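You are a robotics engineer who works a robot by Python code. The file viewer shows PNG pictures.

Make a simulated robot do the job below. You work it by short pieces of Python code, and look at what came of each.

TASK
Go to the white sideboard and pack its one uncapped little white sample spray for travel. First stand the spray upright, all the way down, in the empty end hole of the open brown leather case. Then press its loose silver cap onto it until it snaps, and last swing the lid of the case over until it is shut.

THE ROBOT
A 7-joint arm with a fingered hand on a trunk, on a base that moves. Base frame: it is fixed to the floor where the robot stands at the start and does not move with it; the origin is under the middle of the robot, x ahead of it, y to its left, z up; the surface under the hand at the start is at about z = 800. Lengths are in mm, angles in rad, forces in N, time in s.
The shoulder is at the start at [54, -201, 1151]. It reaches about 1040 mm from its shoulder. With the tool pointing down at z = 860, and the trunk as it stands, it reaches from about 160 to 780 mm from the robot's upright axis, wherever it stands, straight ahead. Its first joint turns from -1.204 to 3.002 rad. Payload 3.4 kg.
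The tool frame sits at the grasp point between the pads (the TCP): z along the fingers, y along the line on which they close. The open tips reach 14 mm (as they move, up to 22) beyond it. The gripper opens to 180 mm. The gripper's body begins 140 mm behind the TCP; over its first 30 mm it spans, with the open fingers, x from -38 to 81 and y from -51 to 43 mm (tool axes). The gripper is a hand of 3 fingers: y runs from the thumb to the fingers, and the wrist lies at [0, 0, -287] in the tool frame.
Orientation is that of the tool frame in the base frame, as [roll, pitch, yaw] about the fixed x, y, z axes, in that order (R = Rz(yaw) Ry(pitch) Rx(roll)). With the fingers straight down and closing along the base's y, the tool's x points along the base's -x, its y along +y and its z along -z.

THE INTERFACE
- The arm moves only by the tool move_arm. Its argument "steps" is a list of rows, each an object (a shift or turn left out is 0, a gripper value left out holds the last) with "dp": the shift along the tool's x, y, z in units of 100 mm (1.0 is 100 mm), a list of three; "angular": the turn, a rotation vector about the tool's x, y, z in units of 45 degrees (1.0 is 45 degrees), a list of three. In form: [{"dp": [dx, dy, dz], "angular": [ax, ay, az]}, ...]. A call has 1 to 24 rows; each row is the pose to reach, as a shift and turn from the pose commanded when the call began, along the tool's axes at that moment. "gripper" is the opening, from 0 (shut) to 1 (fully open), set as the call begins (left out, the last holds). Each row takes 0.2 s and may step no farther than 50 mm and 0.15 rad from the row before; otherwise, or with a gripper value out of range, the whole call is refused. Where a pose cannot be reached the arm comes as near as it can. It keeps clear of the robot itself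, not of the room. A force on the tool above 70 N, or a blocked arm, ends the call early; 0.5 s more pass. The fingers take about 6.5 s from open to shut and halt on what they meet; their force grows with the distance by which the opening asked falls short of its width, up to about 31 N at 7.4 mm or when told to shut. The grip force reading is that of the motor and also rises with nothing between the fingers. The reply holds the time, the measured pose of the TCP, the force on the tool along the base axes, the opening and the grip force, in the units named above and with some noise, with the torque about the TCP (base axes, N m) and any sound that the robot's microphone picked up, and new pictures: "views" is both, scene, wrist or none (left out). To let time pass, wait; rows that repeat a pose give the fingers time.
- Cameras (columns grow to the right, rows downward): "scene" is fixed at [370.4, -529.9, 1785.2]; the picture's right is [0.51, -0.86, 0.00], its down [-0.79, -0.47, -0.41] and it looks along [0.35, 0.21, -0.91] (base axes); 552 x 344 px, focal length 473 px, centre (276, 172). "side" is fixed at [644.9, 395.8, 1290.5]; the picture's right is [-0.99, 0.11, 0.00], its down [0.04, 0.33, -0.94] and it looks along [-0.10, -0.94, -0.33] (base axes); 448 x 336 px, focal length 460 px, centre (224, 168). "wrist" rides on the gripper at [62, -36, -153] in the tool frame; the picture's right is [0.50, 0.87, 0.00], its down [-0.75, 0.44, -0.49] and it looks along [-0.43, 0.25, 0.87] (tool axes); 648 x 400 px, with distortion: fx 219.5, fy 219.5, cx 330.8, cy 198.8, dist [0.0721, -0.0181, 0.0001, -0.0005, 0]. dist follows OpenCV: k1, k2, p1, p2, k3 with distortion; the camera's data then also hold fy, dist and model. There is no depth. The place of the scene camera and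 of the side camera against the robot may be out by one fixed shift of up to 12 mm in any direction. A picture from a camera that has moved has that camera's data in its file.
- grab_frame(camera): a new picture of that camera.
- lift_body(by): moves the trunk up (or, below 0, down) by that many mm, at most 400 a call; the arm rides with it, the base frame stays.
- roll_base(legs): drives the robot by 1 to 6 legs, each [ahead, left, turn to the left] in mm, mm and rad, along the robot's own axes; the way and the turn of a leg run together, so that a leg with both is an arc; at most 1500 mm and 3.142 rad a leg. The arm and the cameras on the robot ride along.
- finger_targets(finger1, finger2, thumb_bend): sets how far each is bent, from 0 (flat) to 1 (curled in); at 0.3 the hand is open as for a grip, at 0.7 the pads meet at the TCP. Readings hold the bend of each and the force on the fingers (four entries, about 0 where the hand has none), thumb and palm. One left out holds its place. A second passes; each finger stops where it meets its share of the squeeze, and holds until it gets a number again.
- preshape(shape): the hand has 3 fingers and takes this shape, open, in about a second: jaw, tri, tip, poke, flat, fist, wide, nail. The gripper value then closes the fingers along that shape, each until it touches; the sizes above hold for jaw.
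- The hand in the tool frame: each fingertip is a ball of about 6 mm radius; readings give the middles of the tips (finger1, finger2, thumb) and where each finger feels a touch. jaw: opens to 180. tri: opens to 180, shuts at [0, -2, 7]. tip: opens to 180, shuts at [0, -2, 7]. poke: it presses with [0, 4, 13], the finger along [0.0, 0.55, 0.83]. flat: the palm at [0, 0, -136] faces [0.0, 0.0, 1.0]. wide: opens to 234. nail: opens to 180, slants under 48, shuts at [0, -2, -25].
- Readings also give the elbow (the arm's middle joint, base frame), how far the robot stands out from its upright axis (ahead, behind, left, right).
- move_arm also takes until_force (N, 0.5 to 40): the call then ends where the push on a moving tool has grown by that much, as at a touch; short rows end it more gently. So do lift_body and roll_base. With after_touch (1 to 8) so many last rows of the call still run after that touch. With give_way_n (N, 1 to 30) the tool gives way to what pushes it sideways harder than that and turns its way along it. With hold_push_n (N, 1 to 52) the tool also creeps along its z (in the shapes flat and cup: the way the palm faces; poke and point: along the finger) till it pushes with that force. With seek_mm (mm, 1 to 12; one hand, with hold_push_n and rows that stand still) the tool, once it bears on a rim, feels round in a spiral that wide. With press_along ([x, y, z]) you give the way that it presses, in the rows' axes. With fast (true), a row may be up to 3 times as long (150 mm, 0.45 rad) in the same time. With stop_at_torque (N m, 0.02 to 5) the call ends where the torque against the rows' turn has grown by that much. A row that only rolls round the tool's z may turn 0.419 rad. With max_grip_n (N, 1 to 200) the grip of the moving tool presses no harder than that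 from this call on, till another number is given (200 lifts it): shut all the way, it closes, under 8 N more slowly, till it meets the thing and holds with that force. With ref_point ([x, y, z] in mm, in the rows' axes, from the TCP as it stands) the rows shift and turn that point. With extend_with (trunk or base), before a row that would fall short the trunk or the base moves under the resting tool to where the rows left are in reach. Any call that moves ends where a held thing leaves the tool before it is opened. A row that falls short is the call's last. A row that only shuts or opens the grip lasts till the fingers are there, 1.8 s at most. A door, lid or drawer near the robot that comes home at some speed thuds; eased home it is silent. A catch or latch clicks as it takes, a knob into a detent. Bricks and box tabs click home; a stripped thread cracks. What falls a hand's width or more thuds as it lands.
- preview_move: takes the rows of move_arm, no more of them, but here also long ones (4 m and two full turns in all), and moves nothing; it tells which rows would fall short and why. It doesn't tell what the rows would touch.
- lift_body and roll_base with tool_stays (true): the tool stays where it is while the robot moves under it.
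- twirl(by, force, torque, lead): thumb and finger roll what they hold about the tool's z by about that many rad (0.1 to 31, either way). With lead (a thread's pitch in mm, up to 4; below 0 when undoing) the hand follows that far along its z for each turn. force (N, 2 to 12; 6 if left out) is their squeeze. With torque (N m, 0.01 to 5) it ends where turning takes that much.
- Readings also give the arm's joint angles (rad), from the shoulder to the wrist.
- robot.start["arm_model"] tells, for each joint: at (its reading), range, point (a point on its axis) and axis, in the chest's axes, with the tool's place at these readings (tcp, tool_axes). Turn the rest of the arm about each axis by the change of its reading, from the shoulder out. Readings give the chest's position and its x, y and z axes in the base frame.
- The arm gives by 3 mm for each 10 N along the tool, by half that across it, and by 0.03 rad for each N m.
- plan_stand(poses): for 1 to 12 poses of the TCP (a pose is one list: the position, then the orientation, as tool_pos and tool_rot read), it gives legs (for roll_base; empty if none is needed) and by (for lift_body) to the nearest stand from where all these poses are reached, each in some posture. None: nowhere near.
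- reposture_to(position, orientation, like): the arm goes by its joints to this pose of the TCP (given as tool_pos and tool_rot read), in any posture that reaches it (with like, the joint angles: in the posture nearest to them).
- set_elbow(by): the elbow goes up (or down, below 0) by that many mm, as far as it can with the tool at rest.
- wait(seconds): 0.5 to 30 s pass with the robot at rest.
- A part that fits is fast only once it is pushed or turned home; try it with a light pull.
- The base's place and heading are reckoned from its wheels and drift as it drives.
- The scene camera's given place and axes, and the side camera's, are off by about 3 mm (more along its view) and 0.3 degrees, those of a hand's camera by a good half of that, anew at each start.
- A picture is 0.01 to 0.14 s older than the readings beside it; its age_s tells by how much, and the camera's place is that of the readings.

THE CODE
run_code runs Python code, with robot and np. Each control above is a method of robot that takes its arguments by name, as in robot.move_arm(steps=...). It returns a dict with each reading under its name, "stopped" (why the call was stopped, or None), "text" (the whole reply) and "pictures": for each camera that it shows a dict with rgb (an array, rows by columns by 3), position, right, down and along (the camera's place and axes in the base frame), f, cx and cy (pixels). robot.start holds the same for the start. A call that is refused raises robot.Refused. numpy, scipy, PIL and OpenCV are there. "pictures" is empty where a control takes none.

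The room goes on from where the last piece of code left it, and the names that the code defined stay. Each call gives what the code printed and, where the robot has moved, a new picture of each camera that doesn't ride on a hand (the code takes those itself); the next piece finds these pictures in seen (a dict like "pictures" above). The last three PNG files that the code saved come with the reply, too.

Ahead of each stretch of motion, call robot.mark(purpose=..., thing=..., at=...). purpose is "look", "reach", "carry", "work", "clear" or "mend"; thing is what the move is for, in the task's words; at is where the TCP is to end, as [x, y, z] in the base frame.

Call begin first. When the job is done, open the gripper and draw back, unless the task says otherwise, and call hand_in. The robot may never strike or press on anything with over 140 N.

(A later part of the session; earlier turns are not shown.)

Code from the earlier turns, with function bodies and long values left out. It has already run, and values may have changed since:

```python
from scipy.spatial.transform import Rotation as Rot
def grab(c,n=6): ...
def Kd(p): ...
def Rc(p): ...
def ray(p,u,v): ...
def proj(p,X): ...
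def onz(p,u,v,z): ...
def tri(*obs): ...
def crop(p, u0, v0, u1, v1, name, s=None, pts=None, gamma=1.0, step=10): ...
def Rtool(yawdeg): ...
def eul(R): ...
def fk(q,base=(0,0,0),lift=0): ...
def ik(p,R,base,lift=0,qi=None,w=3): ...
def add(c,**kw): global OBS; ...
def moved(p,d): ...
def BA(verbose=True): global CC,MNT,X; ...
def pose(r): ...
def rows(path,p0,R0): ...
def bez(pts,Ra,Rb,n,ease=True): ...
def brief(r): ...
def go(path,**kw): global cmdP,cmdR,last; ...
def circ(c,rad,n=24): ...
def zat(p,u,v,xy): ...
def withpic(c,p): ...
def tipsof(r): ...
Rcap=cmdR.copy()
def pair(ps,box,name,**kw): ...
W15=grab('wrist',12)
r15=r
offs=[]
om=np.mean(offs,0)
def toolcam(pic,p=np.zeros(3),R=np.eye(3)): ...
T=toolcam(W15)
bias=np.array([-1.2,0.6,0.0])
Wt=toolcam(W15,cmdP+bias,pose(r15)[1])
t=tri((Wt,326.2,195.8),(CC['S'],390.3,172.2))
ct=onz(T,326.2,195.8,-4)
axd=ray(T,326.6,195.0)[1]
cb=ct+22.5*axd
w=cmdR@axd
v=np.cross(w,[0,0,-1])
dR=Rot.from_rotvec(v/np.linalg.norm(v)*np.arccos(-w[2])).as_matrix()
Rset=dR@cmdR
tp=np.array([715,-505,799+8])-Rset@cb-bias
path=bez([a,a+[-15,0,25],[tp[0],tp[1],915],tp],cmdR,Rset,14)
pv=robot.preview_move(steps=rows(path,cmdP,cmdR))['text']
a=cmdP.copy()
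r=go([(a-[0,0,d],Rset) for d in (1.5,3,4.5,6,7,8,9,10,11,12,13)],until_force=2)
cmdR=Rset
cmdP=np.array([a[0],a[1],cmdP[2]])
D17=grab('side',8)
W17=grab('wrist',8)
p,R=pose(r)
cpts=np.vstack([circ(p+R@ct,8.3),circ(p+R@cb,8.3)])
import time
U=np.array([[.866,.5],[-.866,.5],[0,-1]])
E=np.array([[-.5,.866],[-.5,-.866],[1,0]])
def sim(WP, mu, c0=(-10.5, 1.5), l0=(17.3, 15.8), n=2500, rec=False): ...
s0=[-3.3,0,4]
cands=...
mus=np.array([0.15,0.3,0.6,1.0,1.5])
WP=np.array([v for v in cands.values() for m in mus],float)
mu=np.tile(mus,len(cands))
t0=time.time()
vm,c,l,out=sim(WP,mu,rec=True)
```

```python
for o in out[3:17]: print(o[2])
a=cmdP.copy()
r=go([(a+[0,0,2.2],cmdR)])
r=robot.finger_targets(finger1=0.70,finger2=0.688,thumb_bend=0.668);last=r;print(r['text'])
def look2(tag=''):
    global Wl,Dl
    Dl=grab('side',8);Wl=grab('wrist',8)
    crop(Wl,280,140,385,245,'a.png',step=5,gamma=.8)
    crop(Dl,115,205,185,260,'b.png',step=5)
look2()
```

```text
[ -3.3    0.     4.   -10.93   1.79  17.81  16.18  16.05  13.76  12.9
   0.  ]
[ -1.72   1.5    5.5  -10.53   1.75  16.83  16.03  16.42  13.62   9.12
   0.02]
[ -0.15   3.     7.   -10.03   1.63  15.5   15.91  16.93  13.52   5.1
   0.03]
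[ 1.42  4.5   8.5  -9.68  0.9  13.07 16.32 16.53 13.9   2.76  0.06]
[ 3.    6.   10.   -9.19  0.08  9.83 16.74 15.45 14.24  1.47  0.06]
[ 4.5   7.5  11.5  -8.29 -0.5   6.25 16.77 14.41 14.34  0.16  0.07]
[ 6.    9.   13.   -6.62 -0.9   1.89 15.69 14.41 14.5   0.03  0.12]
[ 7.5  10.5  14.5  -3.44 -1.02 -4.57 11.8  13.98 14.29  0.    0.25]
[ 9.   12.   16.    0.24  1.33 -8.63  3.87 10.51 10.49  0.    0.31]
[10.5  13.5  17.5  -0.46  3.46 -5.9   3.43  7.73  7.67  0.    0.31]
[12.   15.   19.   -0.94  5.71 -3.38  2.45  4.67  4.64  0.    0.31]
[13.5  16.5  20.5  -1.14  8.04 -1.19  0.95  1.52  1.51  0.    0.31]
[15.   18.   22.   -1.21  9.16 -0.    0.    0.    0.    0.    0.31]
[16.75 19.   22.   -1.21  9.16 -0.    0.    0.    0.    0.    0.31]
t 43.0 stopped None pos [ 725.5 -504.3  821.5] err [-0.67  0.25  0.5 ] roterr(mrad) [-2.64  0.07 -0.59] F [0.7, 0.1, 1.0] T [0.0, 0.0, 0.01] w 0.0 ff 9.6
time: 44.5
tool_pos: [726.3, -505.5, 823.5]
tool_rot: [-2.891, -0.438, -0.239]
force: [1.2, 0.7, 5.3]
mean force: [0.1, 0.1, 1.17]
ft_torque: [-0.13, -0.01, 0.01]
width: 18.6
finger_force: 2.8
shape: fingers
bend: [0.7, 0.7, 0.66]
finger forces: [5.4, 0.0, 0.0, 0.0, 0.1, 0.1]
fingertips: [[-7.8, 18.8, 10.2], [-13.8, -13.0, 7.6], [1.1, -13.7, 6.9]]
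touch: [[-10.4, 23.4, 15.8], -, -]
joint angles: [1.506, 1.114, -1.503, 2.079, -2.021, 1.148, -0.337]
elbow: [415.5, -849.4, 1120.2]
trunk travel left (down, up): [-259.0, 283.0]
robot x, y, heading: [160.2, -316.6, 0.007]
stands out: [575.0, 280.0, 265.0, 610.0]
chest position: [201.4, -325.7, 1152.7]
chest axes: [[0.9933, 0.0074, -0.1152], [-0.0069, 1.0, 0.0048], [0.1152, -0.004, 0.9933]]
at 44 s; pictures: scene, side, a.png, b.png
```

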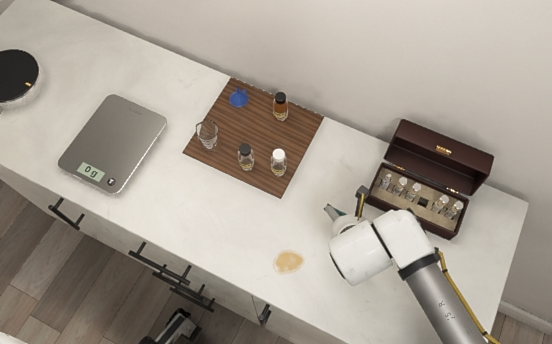

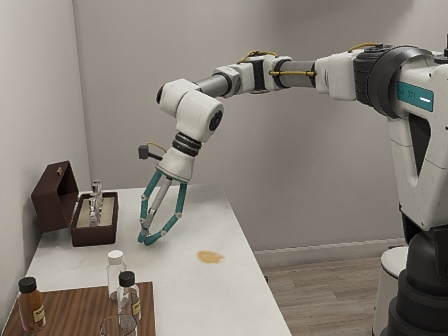

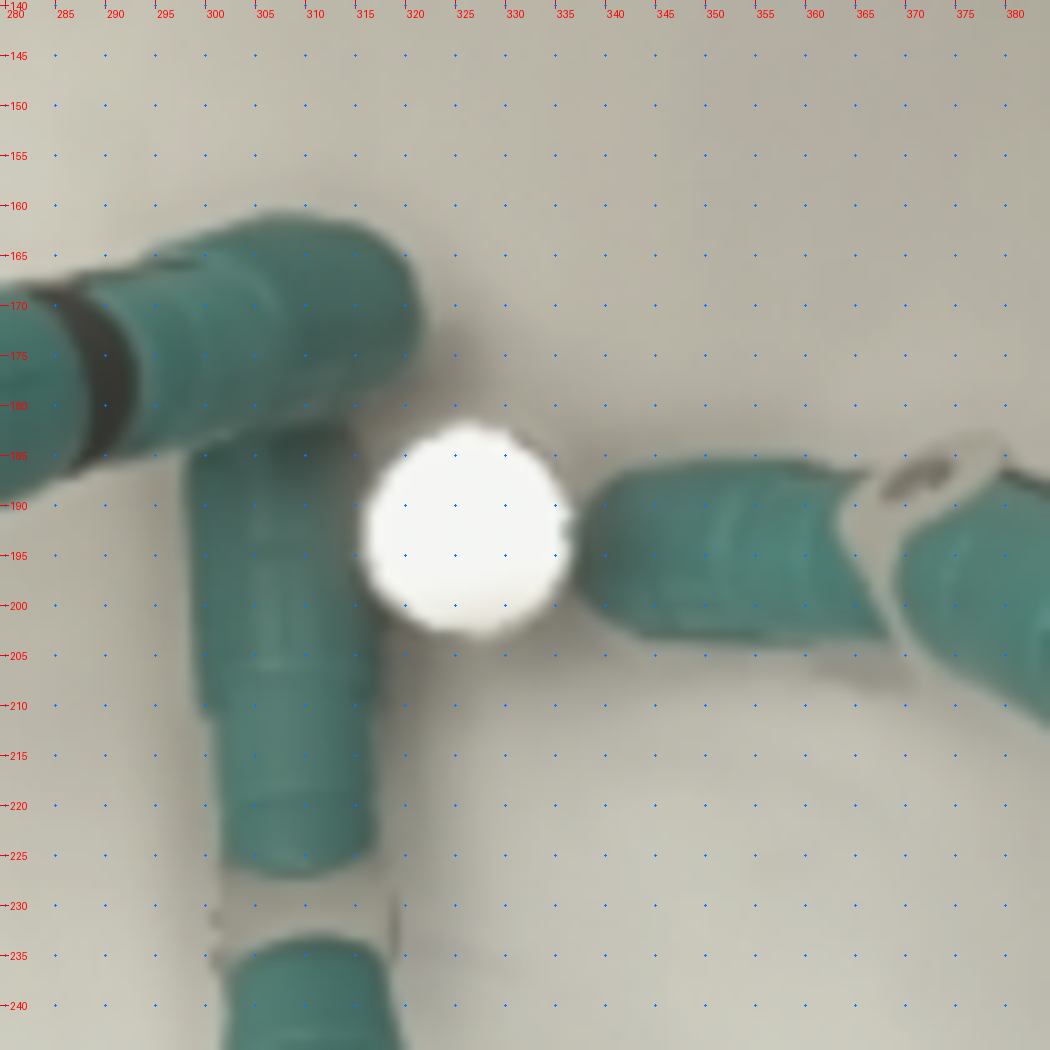

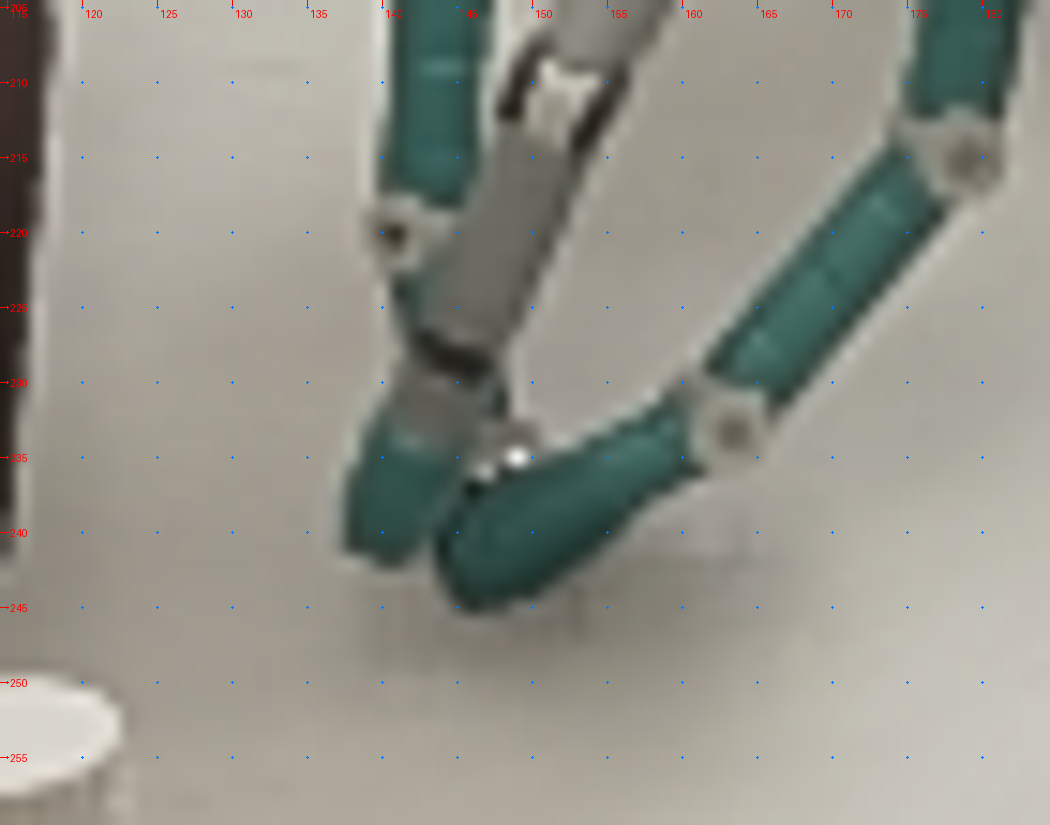

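```python
Wt=toolcam(Wl,cmdP+bias+[0,0,1.5],pose(last)[1]);cpos=onz(Wt,326.3,192.6,821.5);print(cpos)
a=cmdP.copy()
r=go([(a+[0,0,d],cmdR) for d in (3,8,16,28)])
print(r['shape'],r['finger forces'],r['fingertips'])
if not r['stopped'] and max(r['finger forces'])<1:
    robot.mark(purpose='mend',thing='loose silver cap',at=[cpos[0],cpos[1],820])
    a=cmdP.copy();tp=np.array([cpos[0]+1.6,cpos[1]+0.2,848])
    r=go(bez([a,(a+tp)/2+[0,0,8],tp],cmdR,Rcap,8),gripper=0.16)
    print(r['text'])
look2()
```

```text
[ 717.39 -504.25  821.5 ]
t 45.9 stopped None pos [ 726.  -503.1  847.7] err [-0.17  1.45 -1.3 ] roterr(mrad) [-2.64  0.07 -1.59] F [-0.1, -0.7, -0.6] T [0.0, 0.01, 0.01] w 6.0 ff 3.4
fingers [3.0, 3.3, 0.1, 0.0, 0.0, 0.1] [[9.5, 4.3, 8.0], [-17.0, 6.9, 7.9], [-0.4, -14.6, 7.3]]
at 46 s; pictures: scene, side, a.png, b.png
```

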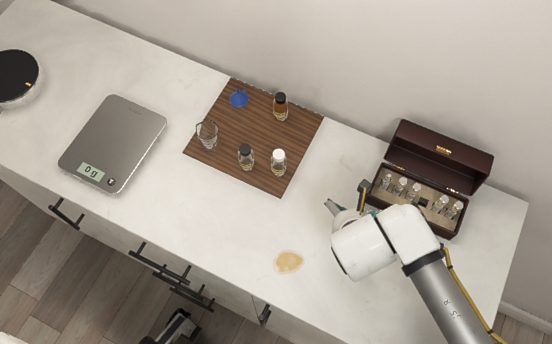

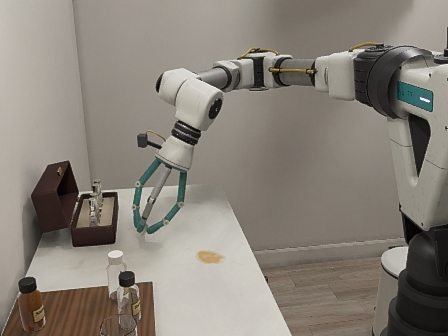

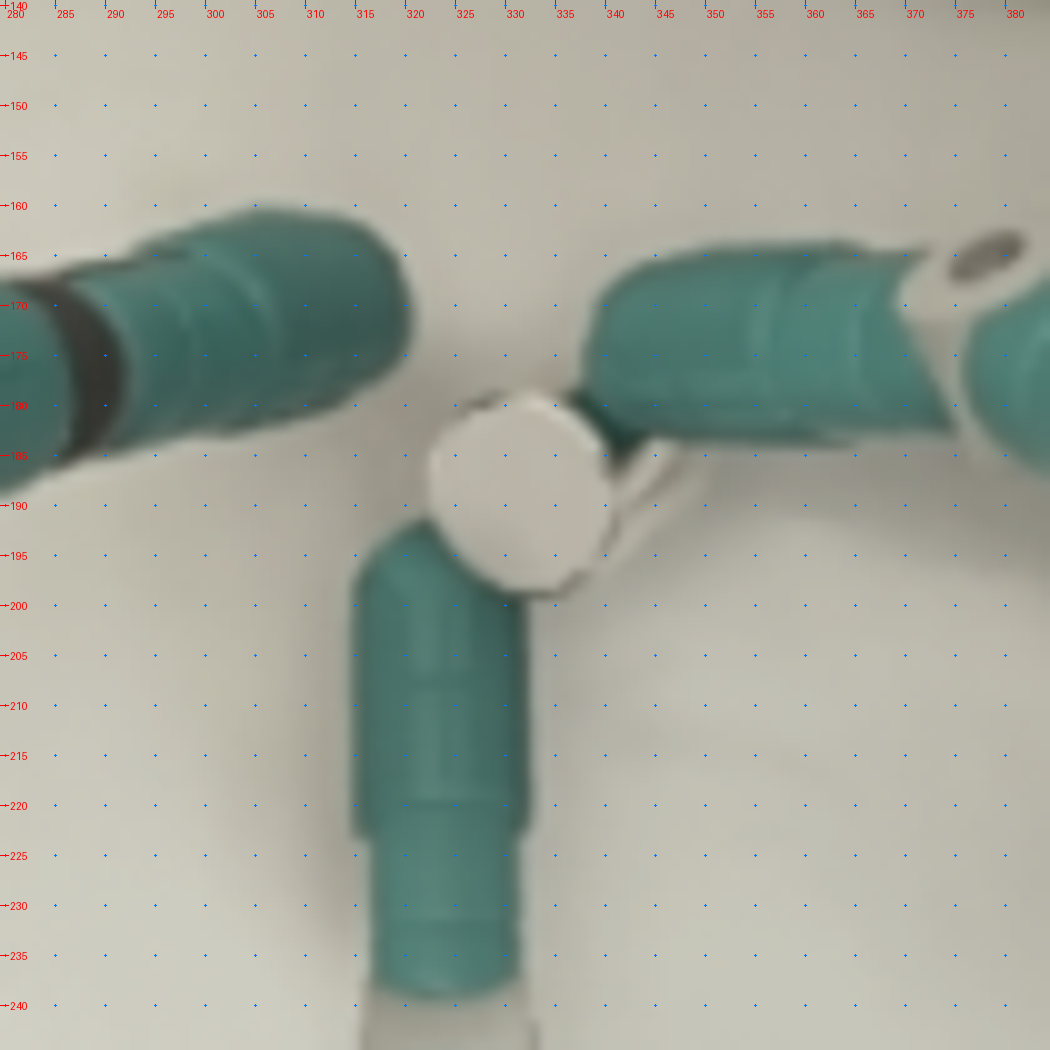

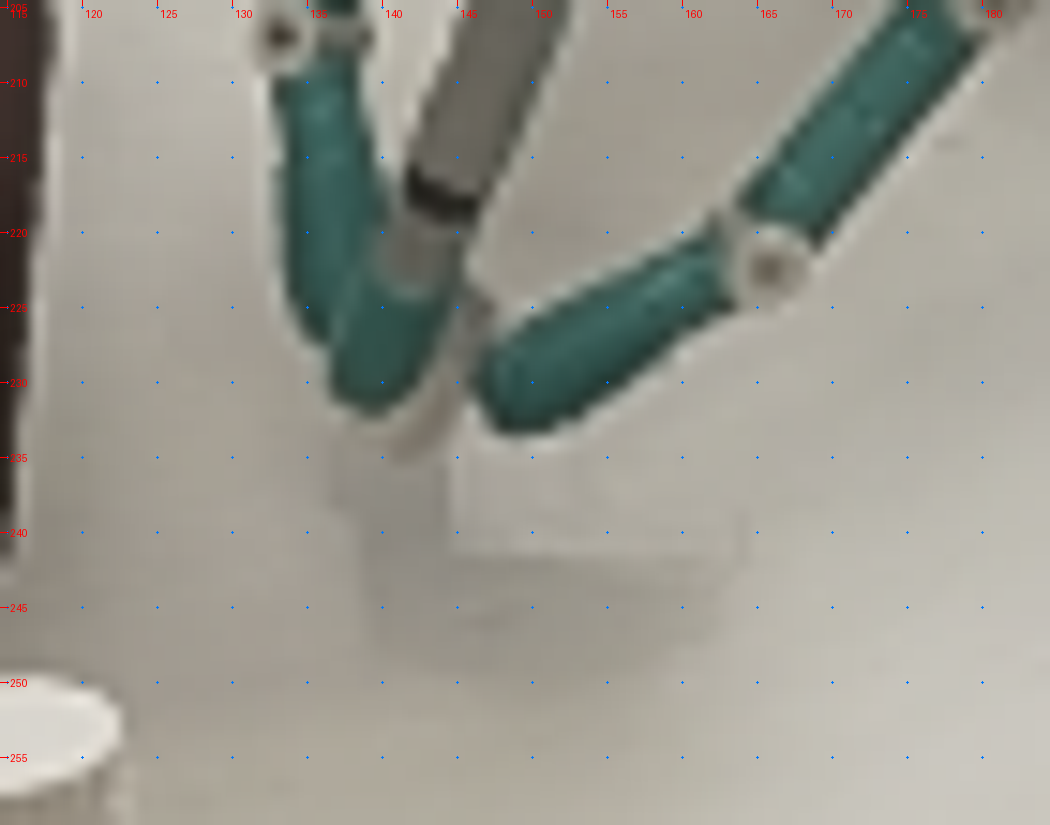

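```python
ct=onz(T,331.5,188.8,-2.5);axd=np.array([0.075,0.359,0.931]);axd/=np.linalg.norm(axd);cb=ct+22.5*axd
w=Rcap@axd;v=np.cross(w,[0,0,-1]);Rset=Rot.from_rotvec(v/np.linalg.norm(v)*np.arccos(-w[2])).as_matrix()@Rcap
a=cmdP.copy();tp=np.array([a[0],a[1],798.5+8-(Rset@cb)[2]]);print(tp,tp+np.array(last['fingertips'])@Rset.T)
robot.mark(purpose='mend',thing='loose silver cap',at=(tp-[0,0,8]).tolist())
r=go(bez([a,a-[0,0,5],tp],cmdR,Rset,8))
print(r['shape'],r['finger forces'],r['fingertips'],r.get('touch'))
look2();Wa=Wl;Da=Dl
if max(r['finger forces'])>1:
    a=cmdP.copy()
    r=go([(a-[0,0,d],Rset) for d in (1.5,3,4.5,6,7,8,9,10,11)],until_force=1.5)
    cmdR=Rset;cmdP=np.array([a[0],a[1],cmdP[2]])
    print(r['shape'],r['finger forces'],r['fingertips'],r.get('touch'))
    look2()
pair([Wa,Wl],(295,150,365,220),'a.png',s=12,step=5)
pair([Da,Dl],(120,210,170,260),'b.png',s=16,step=5)
```

```text
[ 726.17 -504.55  827.72] [[ 734.65 -507.15  818.02]
 [ 708.12 -505.12  819.17]
 [ 728.4  -488.45  826.2 ]]
t 48.0 stopped None pos [ 725.6 -505.4  828.6] err [-0.57 -0.85  0.88] roterr(mrad) [-0.78 -1.92 -2.68] F [0.5, -1.0, 1.4] T [0.0, 0.02, -0.04] w 0.1 ff 2.3
fingers [2.4, 2.8, 0.1, 0.0, 0.0, 0.0] [[7.3, -3.6, 6.8], [-12.9, 13.3, 8.9], [-0.4, -14.6, 7.3]] [[4.8, -0.4, 8.9], [-8.6, 11.3, 8.8], None]
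t 49.2 stopped stopped in row 3: the force on the tool changed by as much as was asked; the commanded pose now lies on the row's line, as far along as the tool got pos [ 724.6 -503.8  827.9] err [0. 0. 0.] roterr(mrad) [0. 0. 0.] F [0.1, 0.5, 0.0] T [0.01, -0.02, 0.03] w 0.1 ff 2.6
fingers [2.7, 2.5, 0.0, 0.0, 0.1, 0.0] [[7.0, -5.1, 4.9], [-12.9, 13.3, 8.9], [-0.4, -14.6, 7.3]] [[3.6, -2.2, 6.7], [-8.9, 11.0, 7.6], None]
at 49 s; pictures: scene, side, a.png, b.png
```

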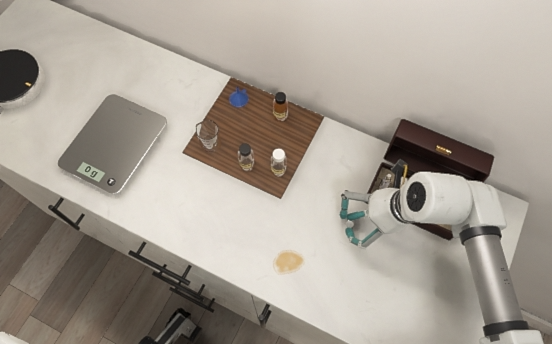

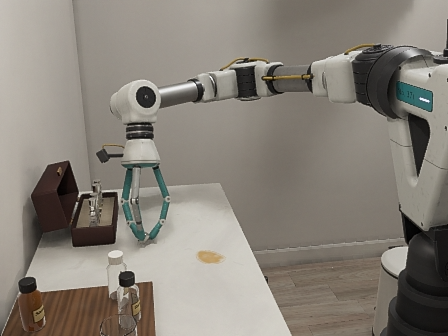

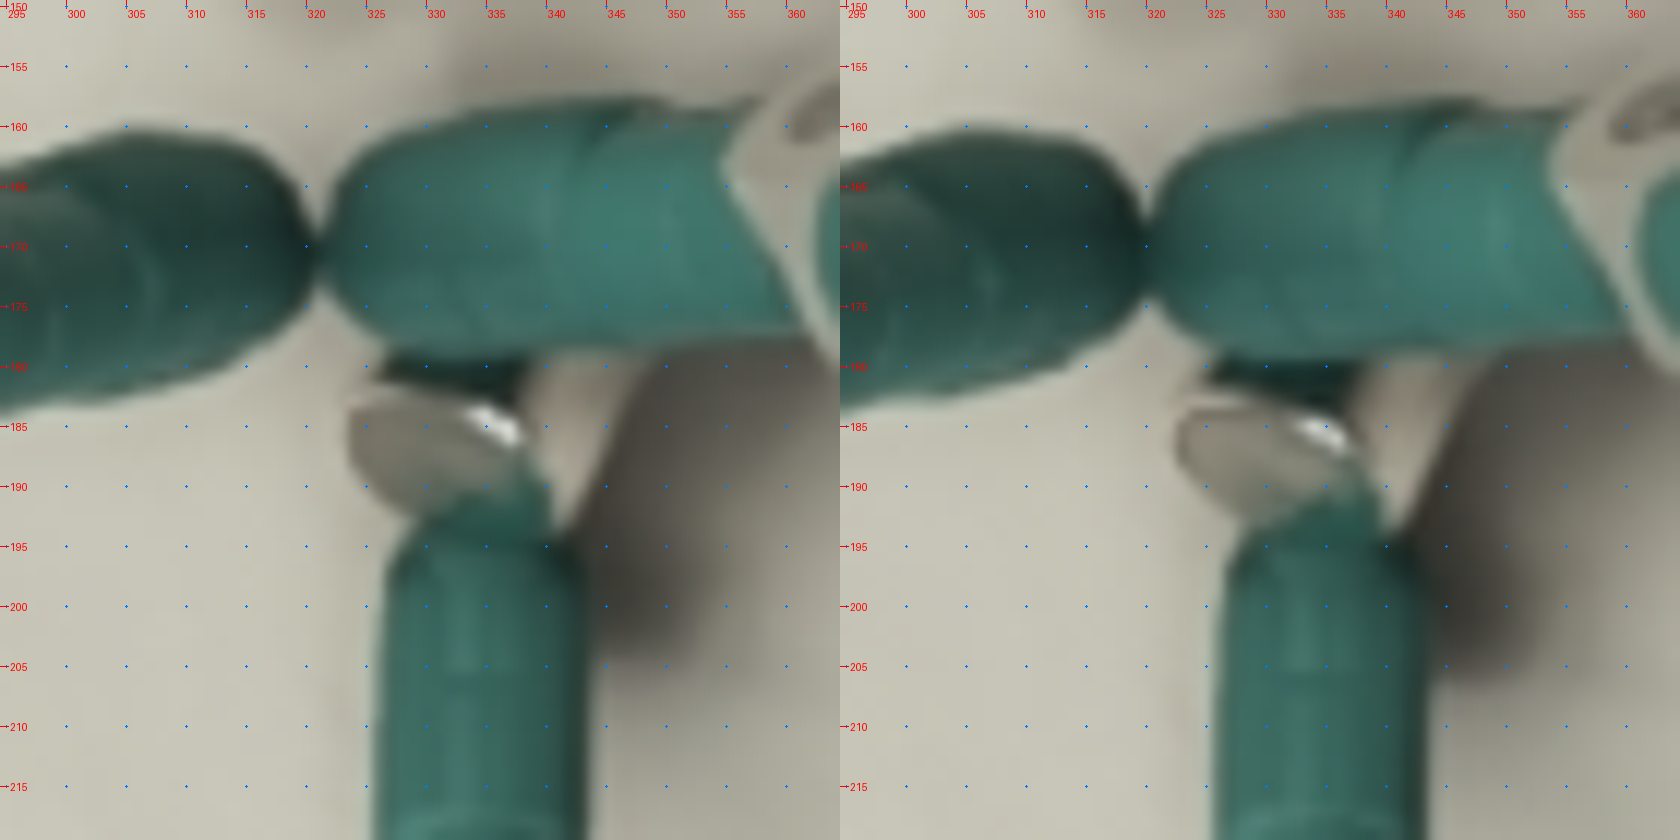

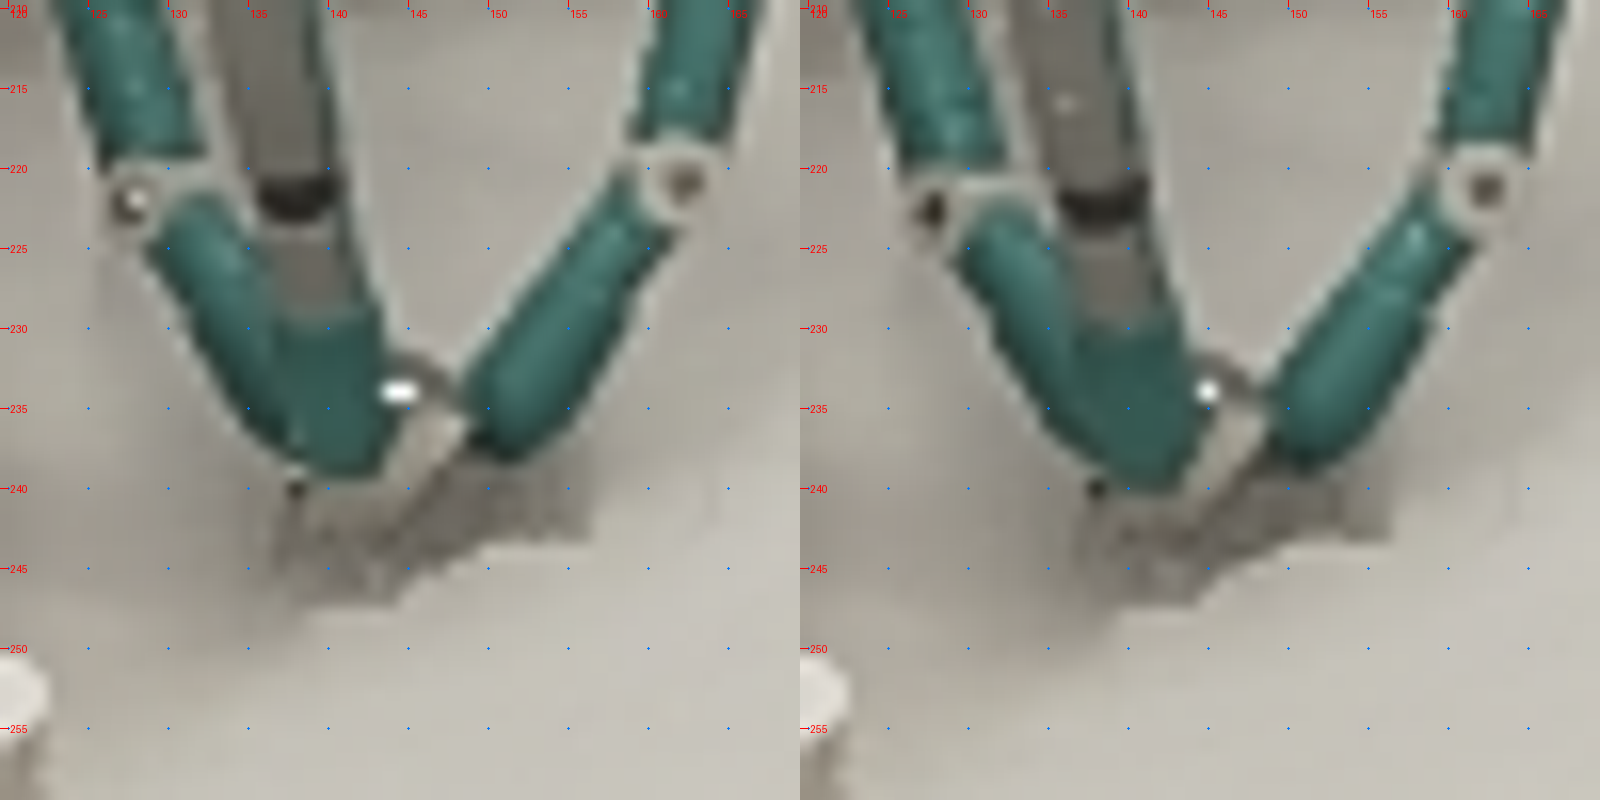

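```python
p,R=pose(last);pe=cmdP+np.array([-1,0.5,0])
Wt=toolcam(Wl,pe,R);t=tri((Wt,331.3,189),(CC['D'],145,233.8));ct=R.T@(t[0]-pe)
axd=np.array([0.58,0.122,0.809]);axd/=np.linalg.norm(axd);cb=ct+22.5*axd
cbw=cmdP+cmdR@cb;print(t,ct,cb,cbw)
w=cmdR@axd;v=np.cross(w,[0,0,-1]);ang=np.arccos(-w[2]);v/=np.linalg.norm(v);ztab=cbw[2]-8.3*np.sin(ang);print(np.degrees(ang),ztab)
path=[];n=6
for i in range(1,n+1):
    s=i/n;s=.5*s+.5*(3*s*s-2*s**3)
    Ri=Rot.from_rotvec(v*ang*s).as_matrix()@cmdR
    ci=cbw+np.array([-70,-8,0])*s;ci[2]=ztab+8.3*np.sin(ang*(1-s))+[4,6,7,7,5,3][i-1]
    path.append((ci-Ri@cb,Ri))
for pp,Ri in path: print(pp,'cam',pp+Ri@[70,-40,-150],'knuckle',pp+Ri@[55,25,-68],'distal',pp+Ri@[33,12,-24])
pv=robot.preview_move(steps=rows(path,cmdP,cmdR))['text'];print(pv)
if 'every row' in pv:
    robot.mark(purpose='mend',thing='loose silver cap',at=path[-1][0].tolist())
    r=go(path)
    print(r['shape'],r['finger forces'],r['fingertips'],r.get('touch'))
    Dl=grab('side',8);Wl=grab('wrist',8);Sl=grab('scene',8)
    crop(Wl,295,150,365,220,'a.png',step=5);crop(Dl,140,205,200,260,'b.png',step=5);crop(Sl,305,215,365,275,'c.png',step=5)
```

```text
(array([ 720.23, -506.06,  822.62]), array([1.17, 1.17])) [-4.12  4.63  4.23] [ 8.89  7.37 22.38] [ 733.37 -504.59  803.77]
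33.119339374044756 799.2315138700427
[ 719.41 -505.24  831.84] cam [ 806.85 -533.74  975.17] knuckle [ 772.79 -561.74  879.09] distal [ 750.85 -530.4   845.55]
[ 709.59 -506.25  833.51] cam [ 810.97 -532.5   967.79] knuckle [ 767.48 -562.02  876.08] distal [ 742.26 -531.21  844.4 ]
[ 698.25 -507.41  833.75] cam [ 814.55 -531.25  955.84] knuckle [ 760.75 -562.43  870.36] distal [ 731.99 -532.19  841.25]
[ 686.91 -508.57  832.62] cam [ 816.61 -530.24  940.82] knuckle [ 753.29 -562.96  862.76] distal [ 721.32 -533.24  836.61]
[ 677.08 -509.57  829.35] cam [ 816.99 -529.6   924.34] knuckle [ 746.19 -563.53  853.56] distal [ 711.74 -534.21  830.27]
[ 670.32 -510.27  826.32] cam [ 816.43 -529.29  911.71] knuckle [ 740.96 -563.98  846.33] distal [ 704.97 -534.91  825.14]
every row is in reach
fingertips at the last pose, as now bent (base frame): [[674.0, -505.0, 820.0], [650.0, -517.0, 826.0], [670.0, -494.0, 823.0]]
t 50.9 stopped None pos [ 671.4 -511.   825.6] err [ 1.08 -0.73 -0.72] roterr(mrad) [-0.53  1.49 -1.99] F [0.3, -0.7, 0.0] T [0.0, 0.02, 0.02] w 0.1 ff 2.9
fingers [2.6, 2.6, 0.0, 0.0, 0.1, 0.0] [[7.0, -5.1, 4.9], [-12.9, 13.3, 8.9], [-0.4, -14.6, 7.3]] [[3.9, -1.6, 7.1], [-8.7, 10.8, 7.6], None]
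at 51 s; pictures: scene, side, a.png, b.png, c.png
```

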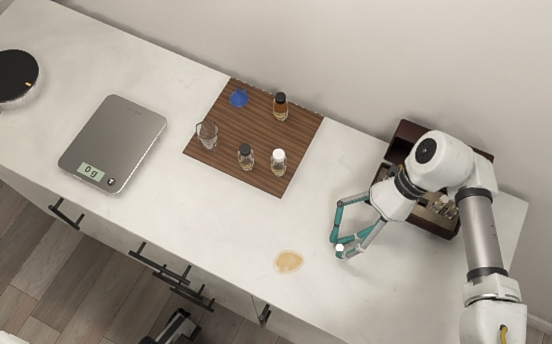

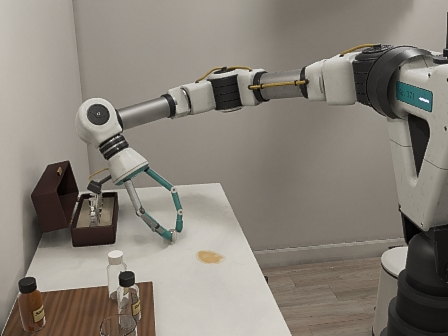

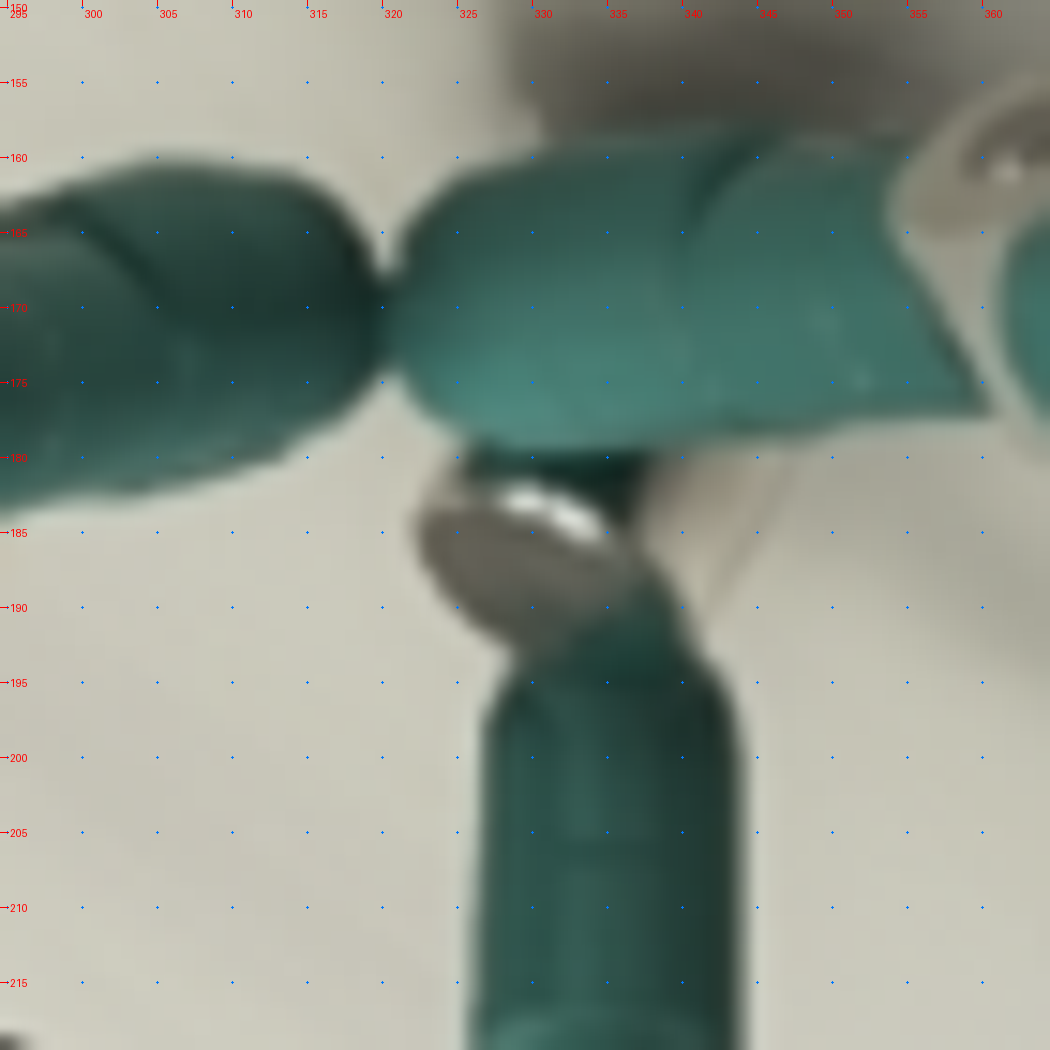

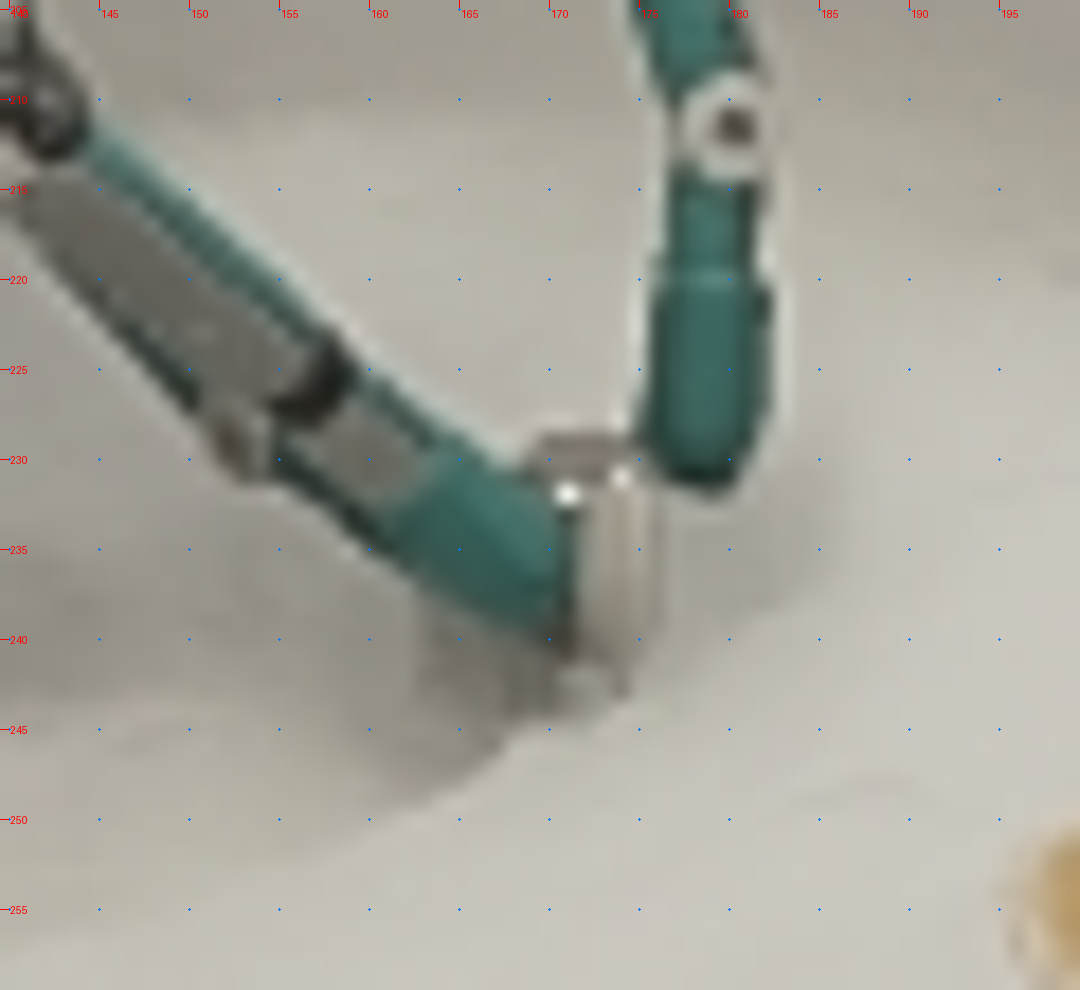

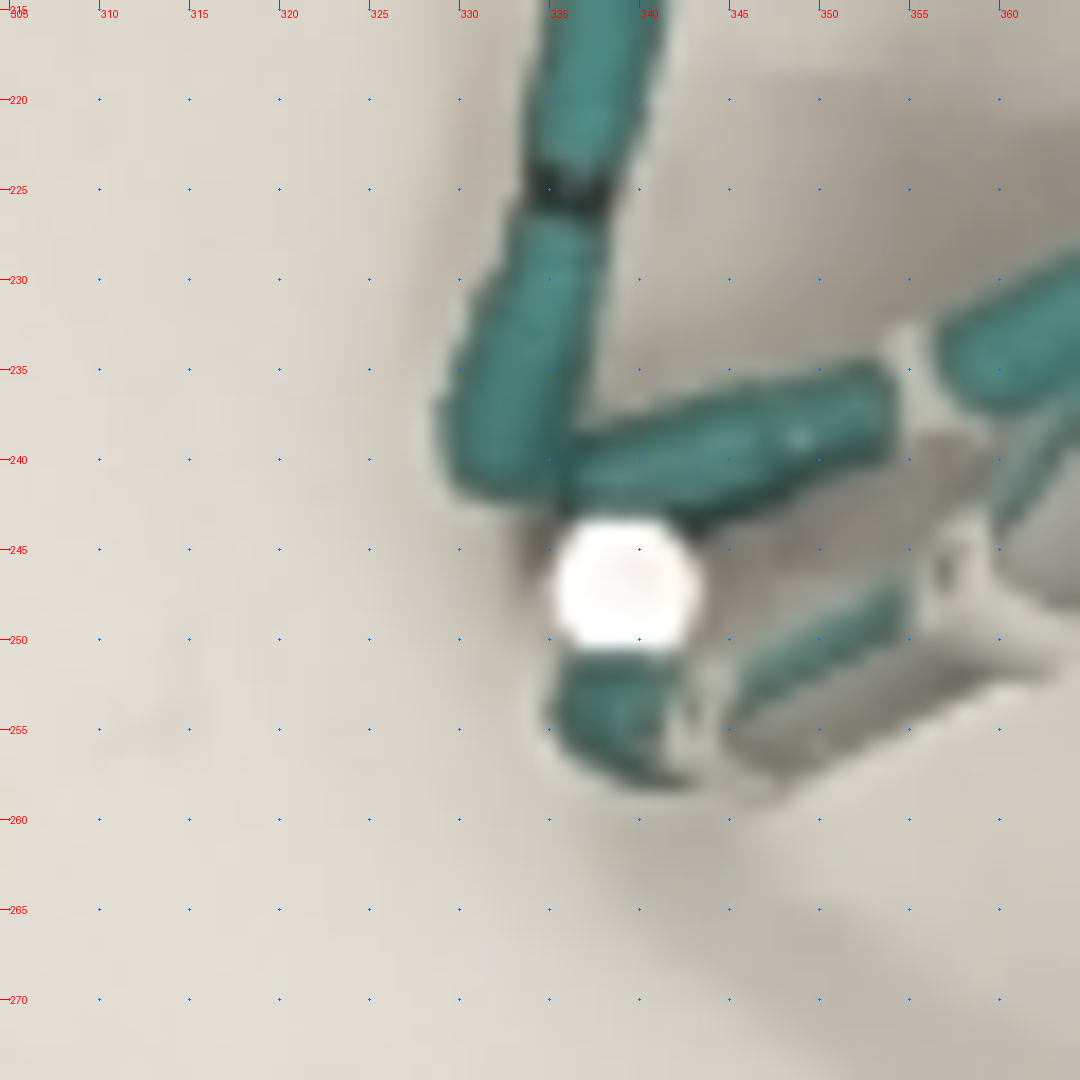

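```python
a=cmdP.copy();Rset=cmdR.copy()
r=go([(a+[-0.6*d,0,-d],Rset) for d in (1.5,3,4.3)],until_force=2.5)
cmdR=Rset
print(r['shape'],r['finger forces'],r['fingertips'],r.get('touch'))
r=robot.finger_targets(finger1=0.715,finger2=0.57);last=r;brief(r)
print(r['bend'],r['finger forces'],r['fingertips'],r.get('touch'))
Dl=grab('side',8);Wl=grab('wrist',8);Sl=grab('scene',8)
crop(Wl,295,150,365,220,'a.png',step=5);crop(Dl,140,205,200,260,'b.png',step=5);crop(Sl,305,215,365,275,'c.png',step=5)
```

```text
t 51.9 stopped None pos [ 667.3 -511.2  823. ] err [-0.44 -0.93  0.98] roterr(mrad) [ 1.84  0.89 -5.73] F [0.1, 1.0, 1.5] T [-0.03, -0.02, 0.03] w 0.1 ff 2.9
fingers [2.7, 2.7, 0.0, 0.1, 0.1, 0.0] [[7.0, -5.1, 4.9], [-12.9, 13.3, 8.9], [-0.4, -14.6, 7.3]] [[3.6, -2.2, 7.1], [-9.7, 11.0, 8.3], None]
t 53.1 stopped None pos [ 668.1 -508.5  821.7] err [ 0.36  1.77 -0.32] roterr(mrad) [ 3.12  2.63 -3.31] F [-0.4, 0.4, -0.5] T [0.03, 0.02, -0.01] w 1.4 ff 0.0
[0.71, 0.56, 0.66] [0.1, 0.1, 0.0, 0.0, 0.0, 0.2] [[3.1, 1.0, 5.7], [-31.5, 21.0, 7.6], [-0.4, -14.6, 7.3]] None
at 53 s; pictures: scene, side, a.png, b.png, c.png
```

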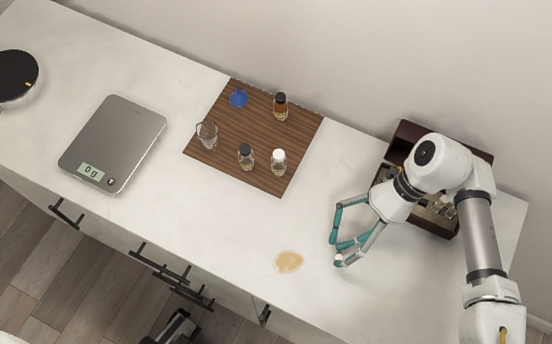

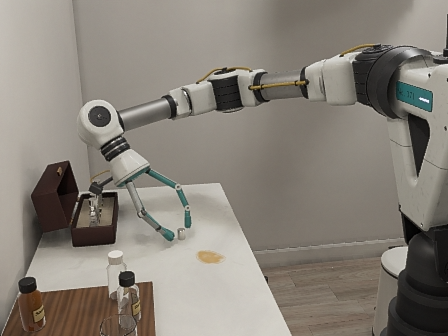

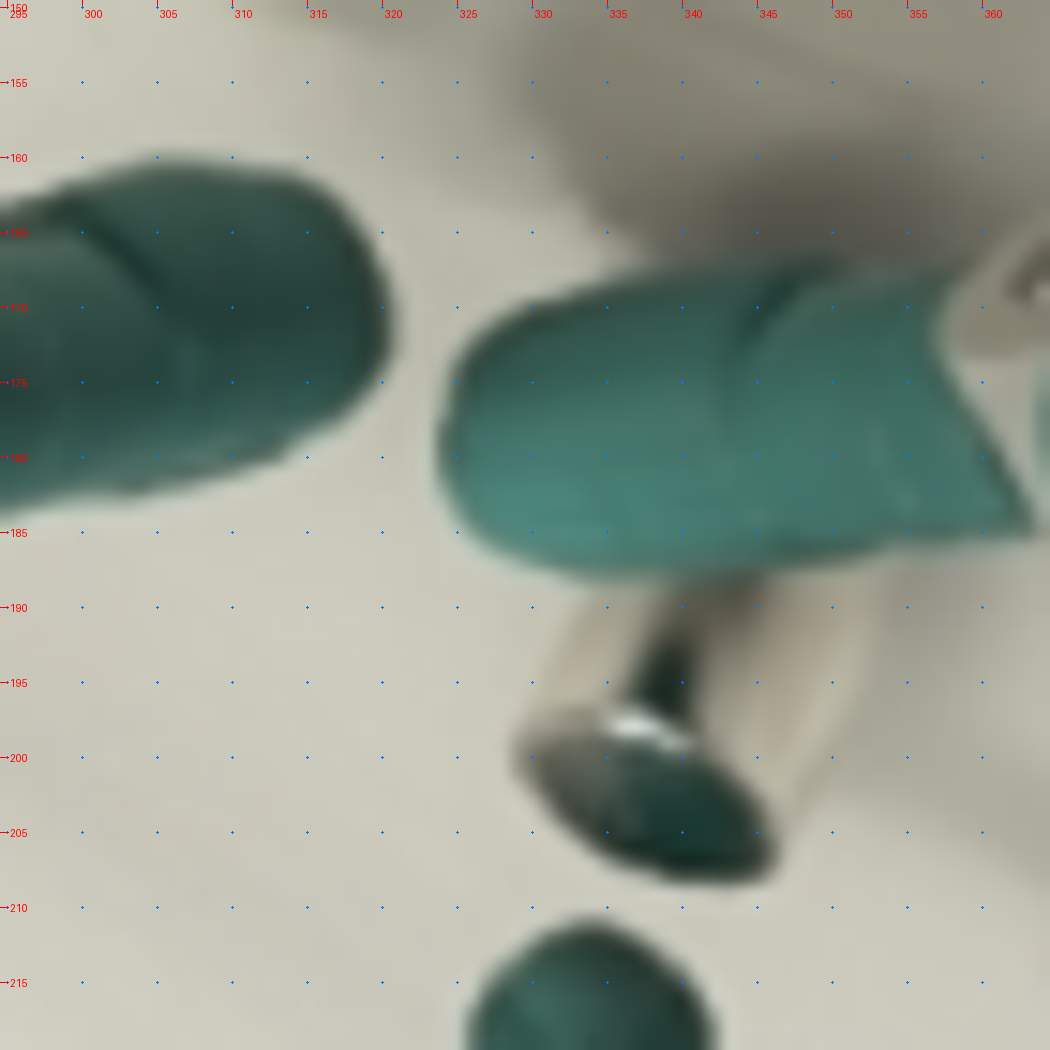

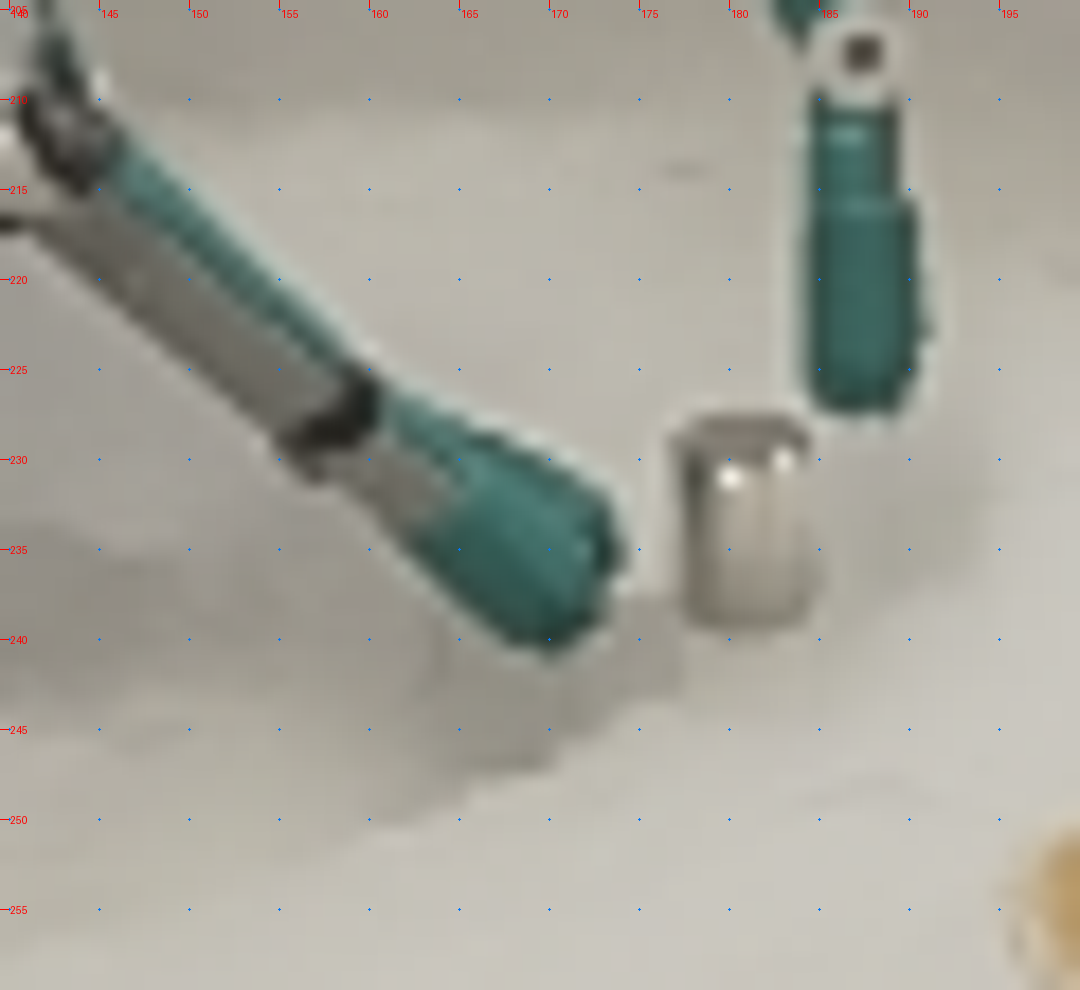

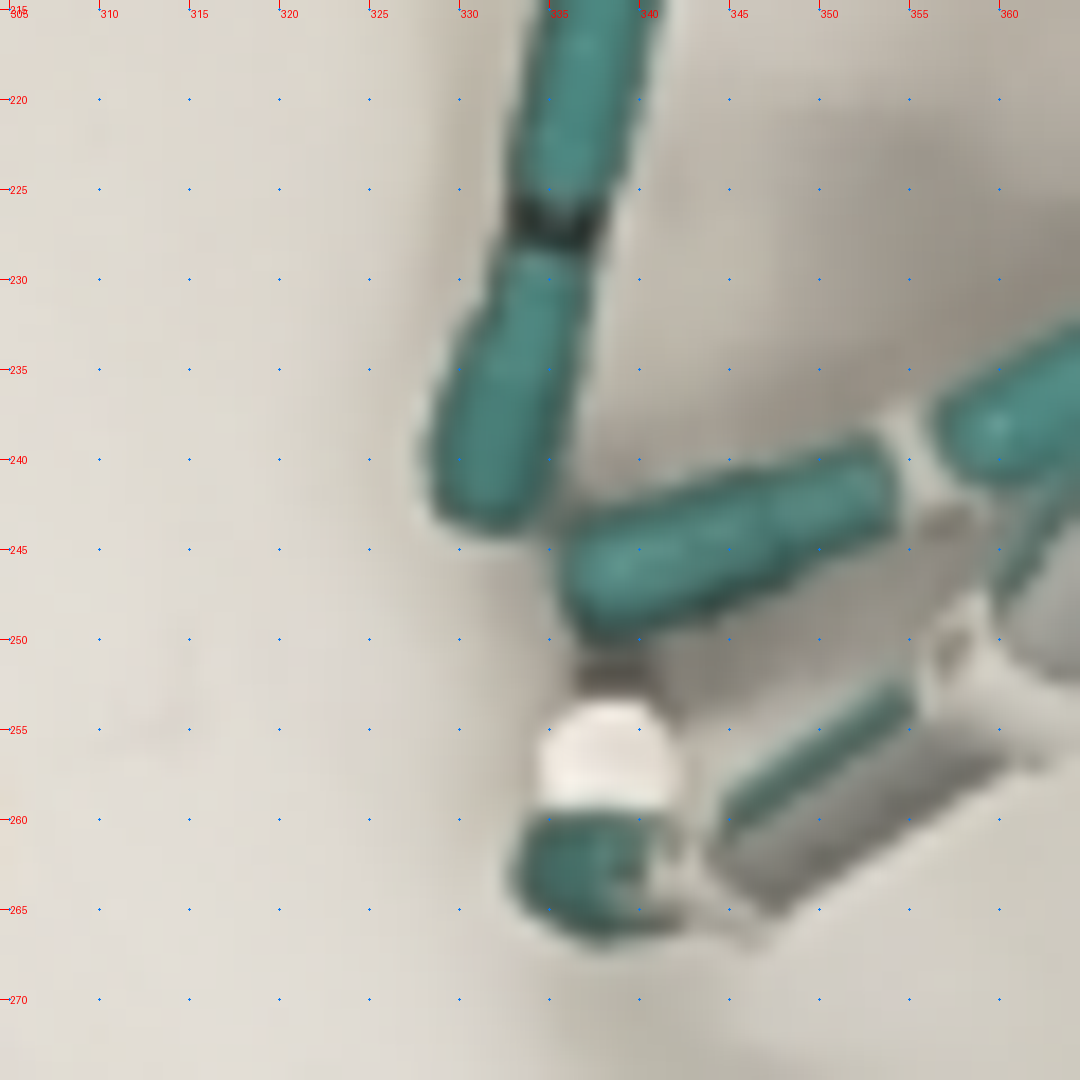

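```python
p,R=pose(last)
Wt=toolcam(Wl,cmdP+[0,0,0],R);print(tri((Wt,337.7,203),(CC['D'],180.6,229),(CC['S'],338.3,257.2)),tri((CC['D'],180.6,229),(CC['S'],338.3,257.2)))
cpos=onz(CC['S'],338.3,257.2,821.7);print(cpos)
robot.mark(purpose='mend',thing='loose silver cap',at=[cpos[0],cpos[1],820])
a=cmdP.copy();tp=np.array([cpos[0]+0.9,cpos[1]+1.3,850])
path=bez([a,a+[0,0,45],[tp[0],tp[1],868],tp],cmdR,Rcap,11)
r=go(path[:4])
print(r['finger forces'])
r=go(path[4:],gripper=0.16)
print(r['shape'],r['finger forces'],r['fingertips'])
Dl=grab('side',8);Wl=grab('wrist',8);Sl=grab('scene',8)
Wt=toolcam(Wl,cmdP+bias,pose(r)[1])
crop(Wt,295,140,365,210,'a.png',step=5,pts=circ(cpos,8.3));crop(Dl,70,180,200,260,'b.png',step=10);crop(Sl,360,150,480,245,'c.png',step=10)
```

```text
(array([ 644.18, -521.2 ,  821.89]), array([0.19, 0.21, 0.12])) (array([ 644.26, -521.29,  821.64]), array([0.06, 0.06]))
[ 644.3 -521.3  821.7]
t 54.4 stopped None pos [ 661.7 -511.8  853.6] err [-0.24  0.97  0.39] roterr(mrad) [-0.21 -0.97 -0.07] F [0.3, 0.2, 0.6] T [0.0, -0.02, 0.0] w 2.9 ff 0.1
[0.1, 0.0, 0.1, 0.0, 0.0, 0.0]
t 56.2 stopped None pos [ 645.  -519.9  850.5] err [-0.2  0.1  0.5] roterr(mrad) [ 1.38 -1.28 -2.74] F [0.5, 0.1, -0.8] T [0.0, -0.02, 0.01] w 28.9 ff 0.0
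jaw [0.1, 0.0, 0.1, 0.0, 0.0, 0.1] [[18.6, 10.4, 7.8], [-17.6, 11.0, 6.7], [-0.4, -20.8, 6.1]]
at 56 s; pictures: scene, side, a.png, b.png, c.png
```

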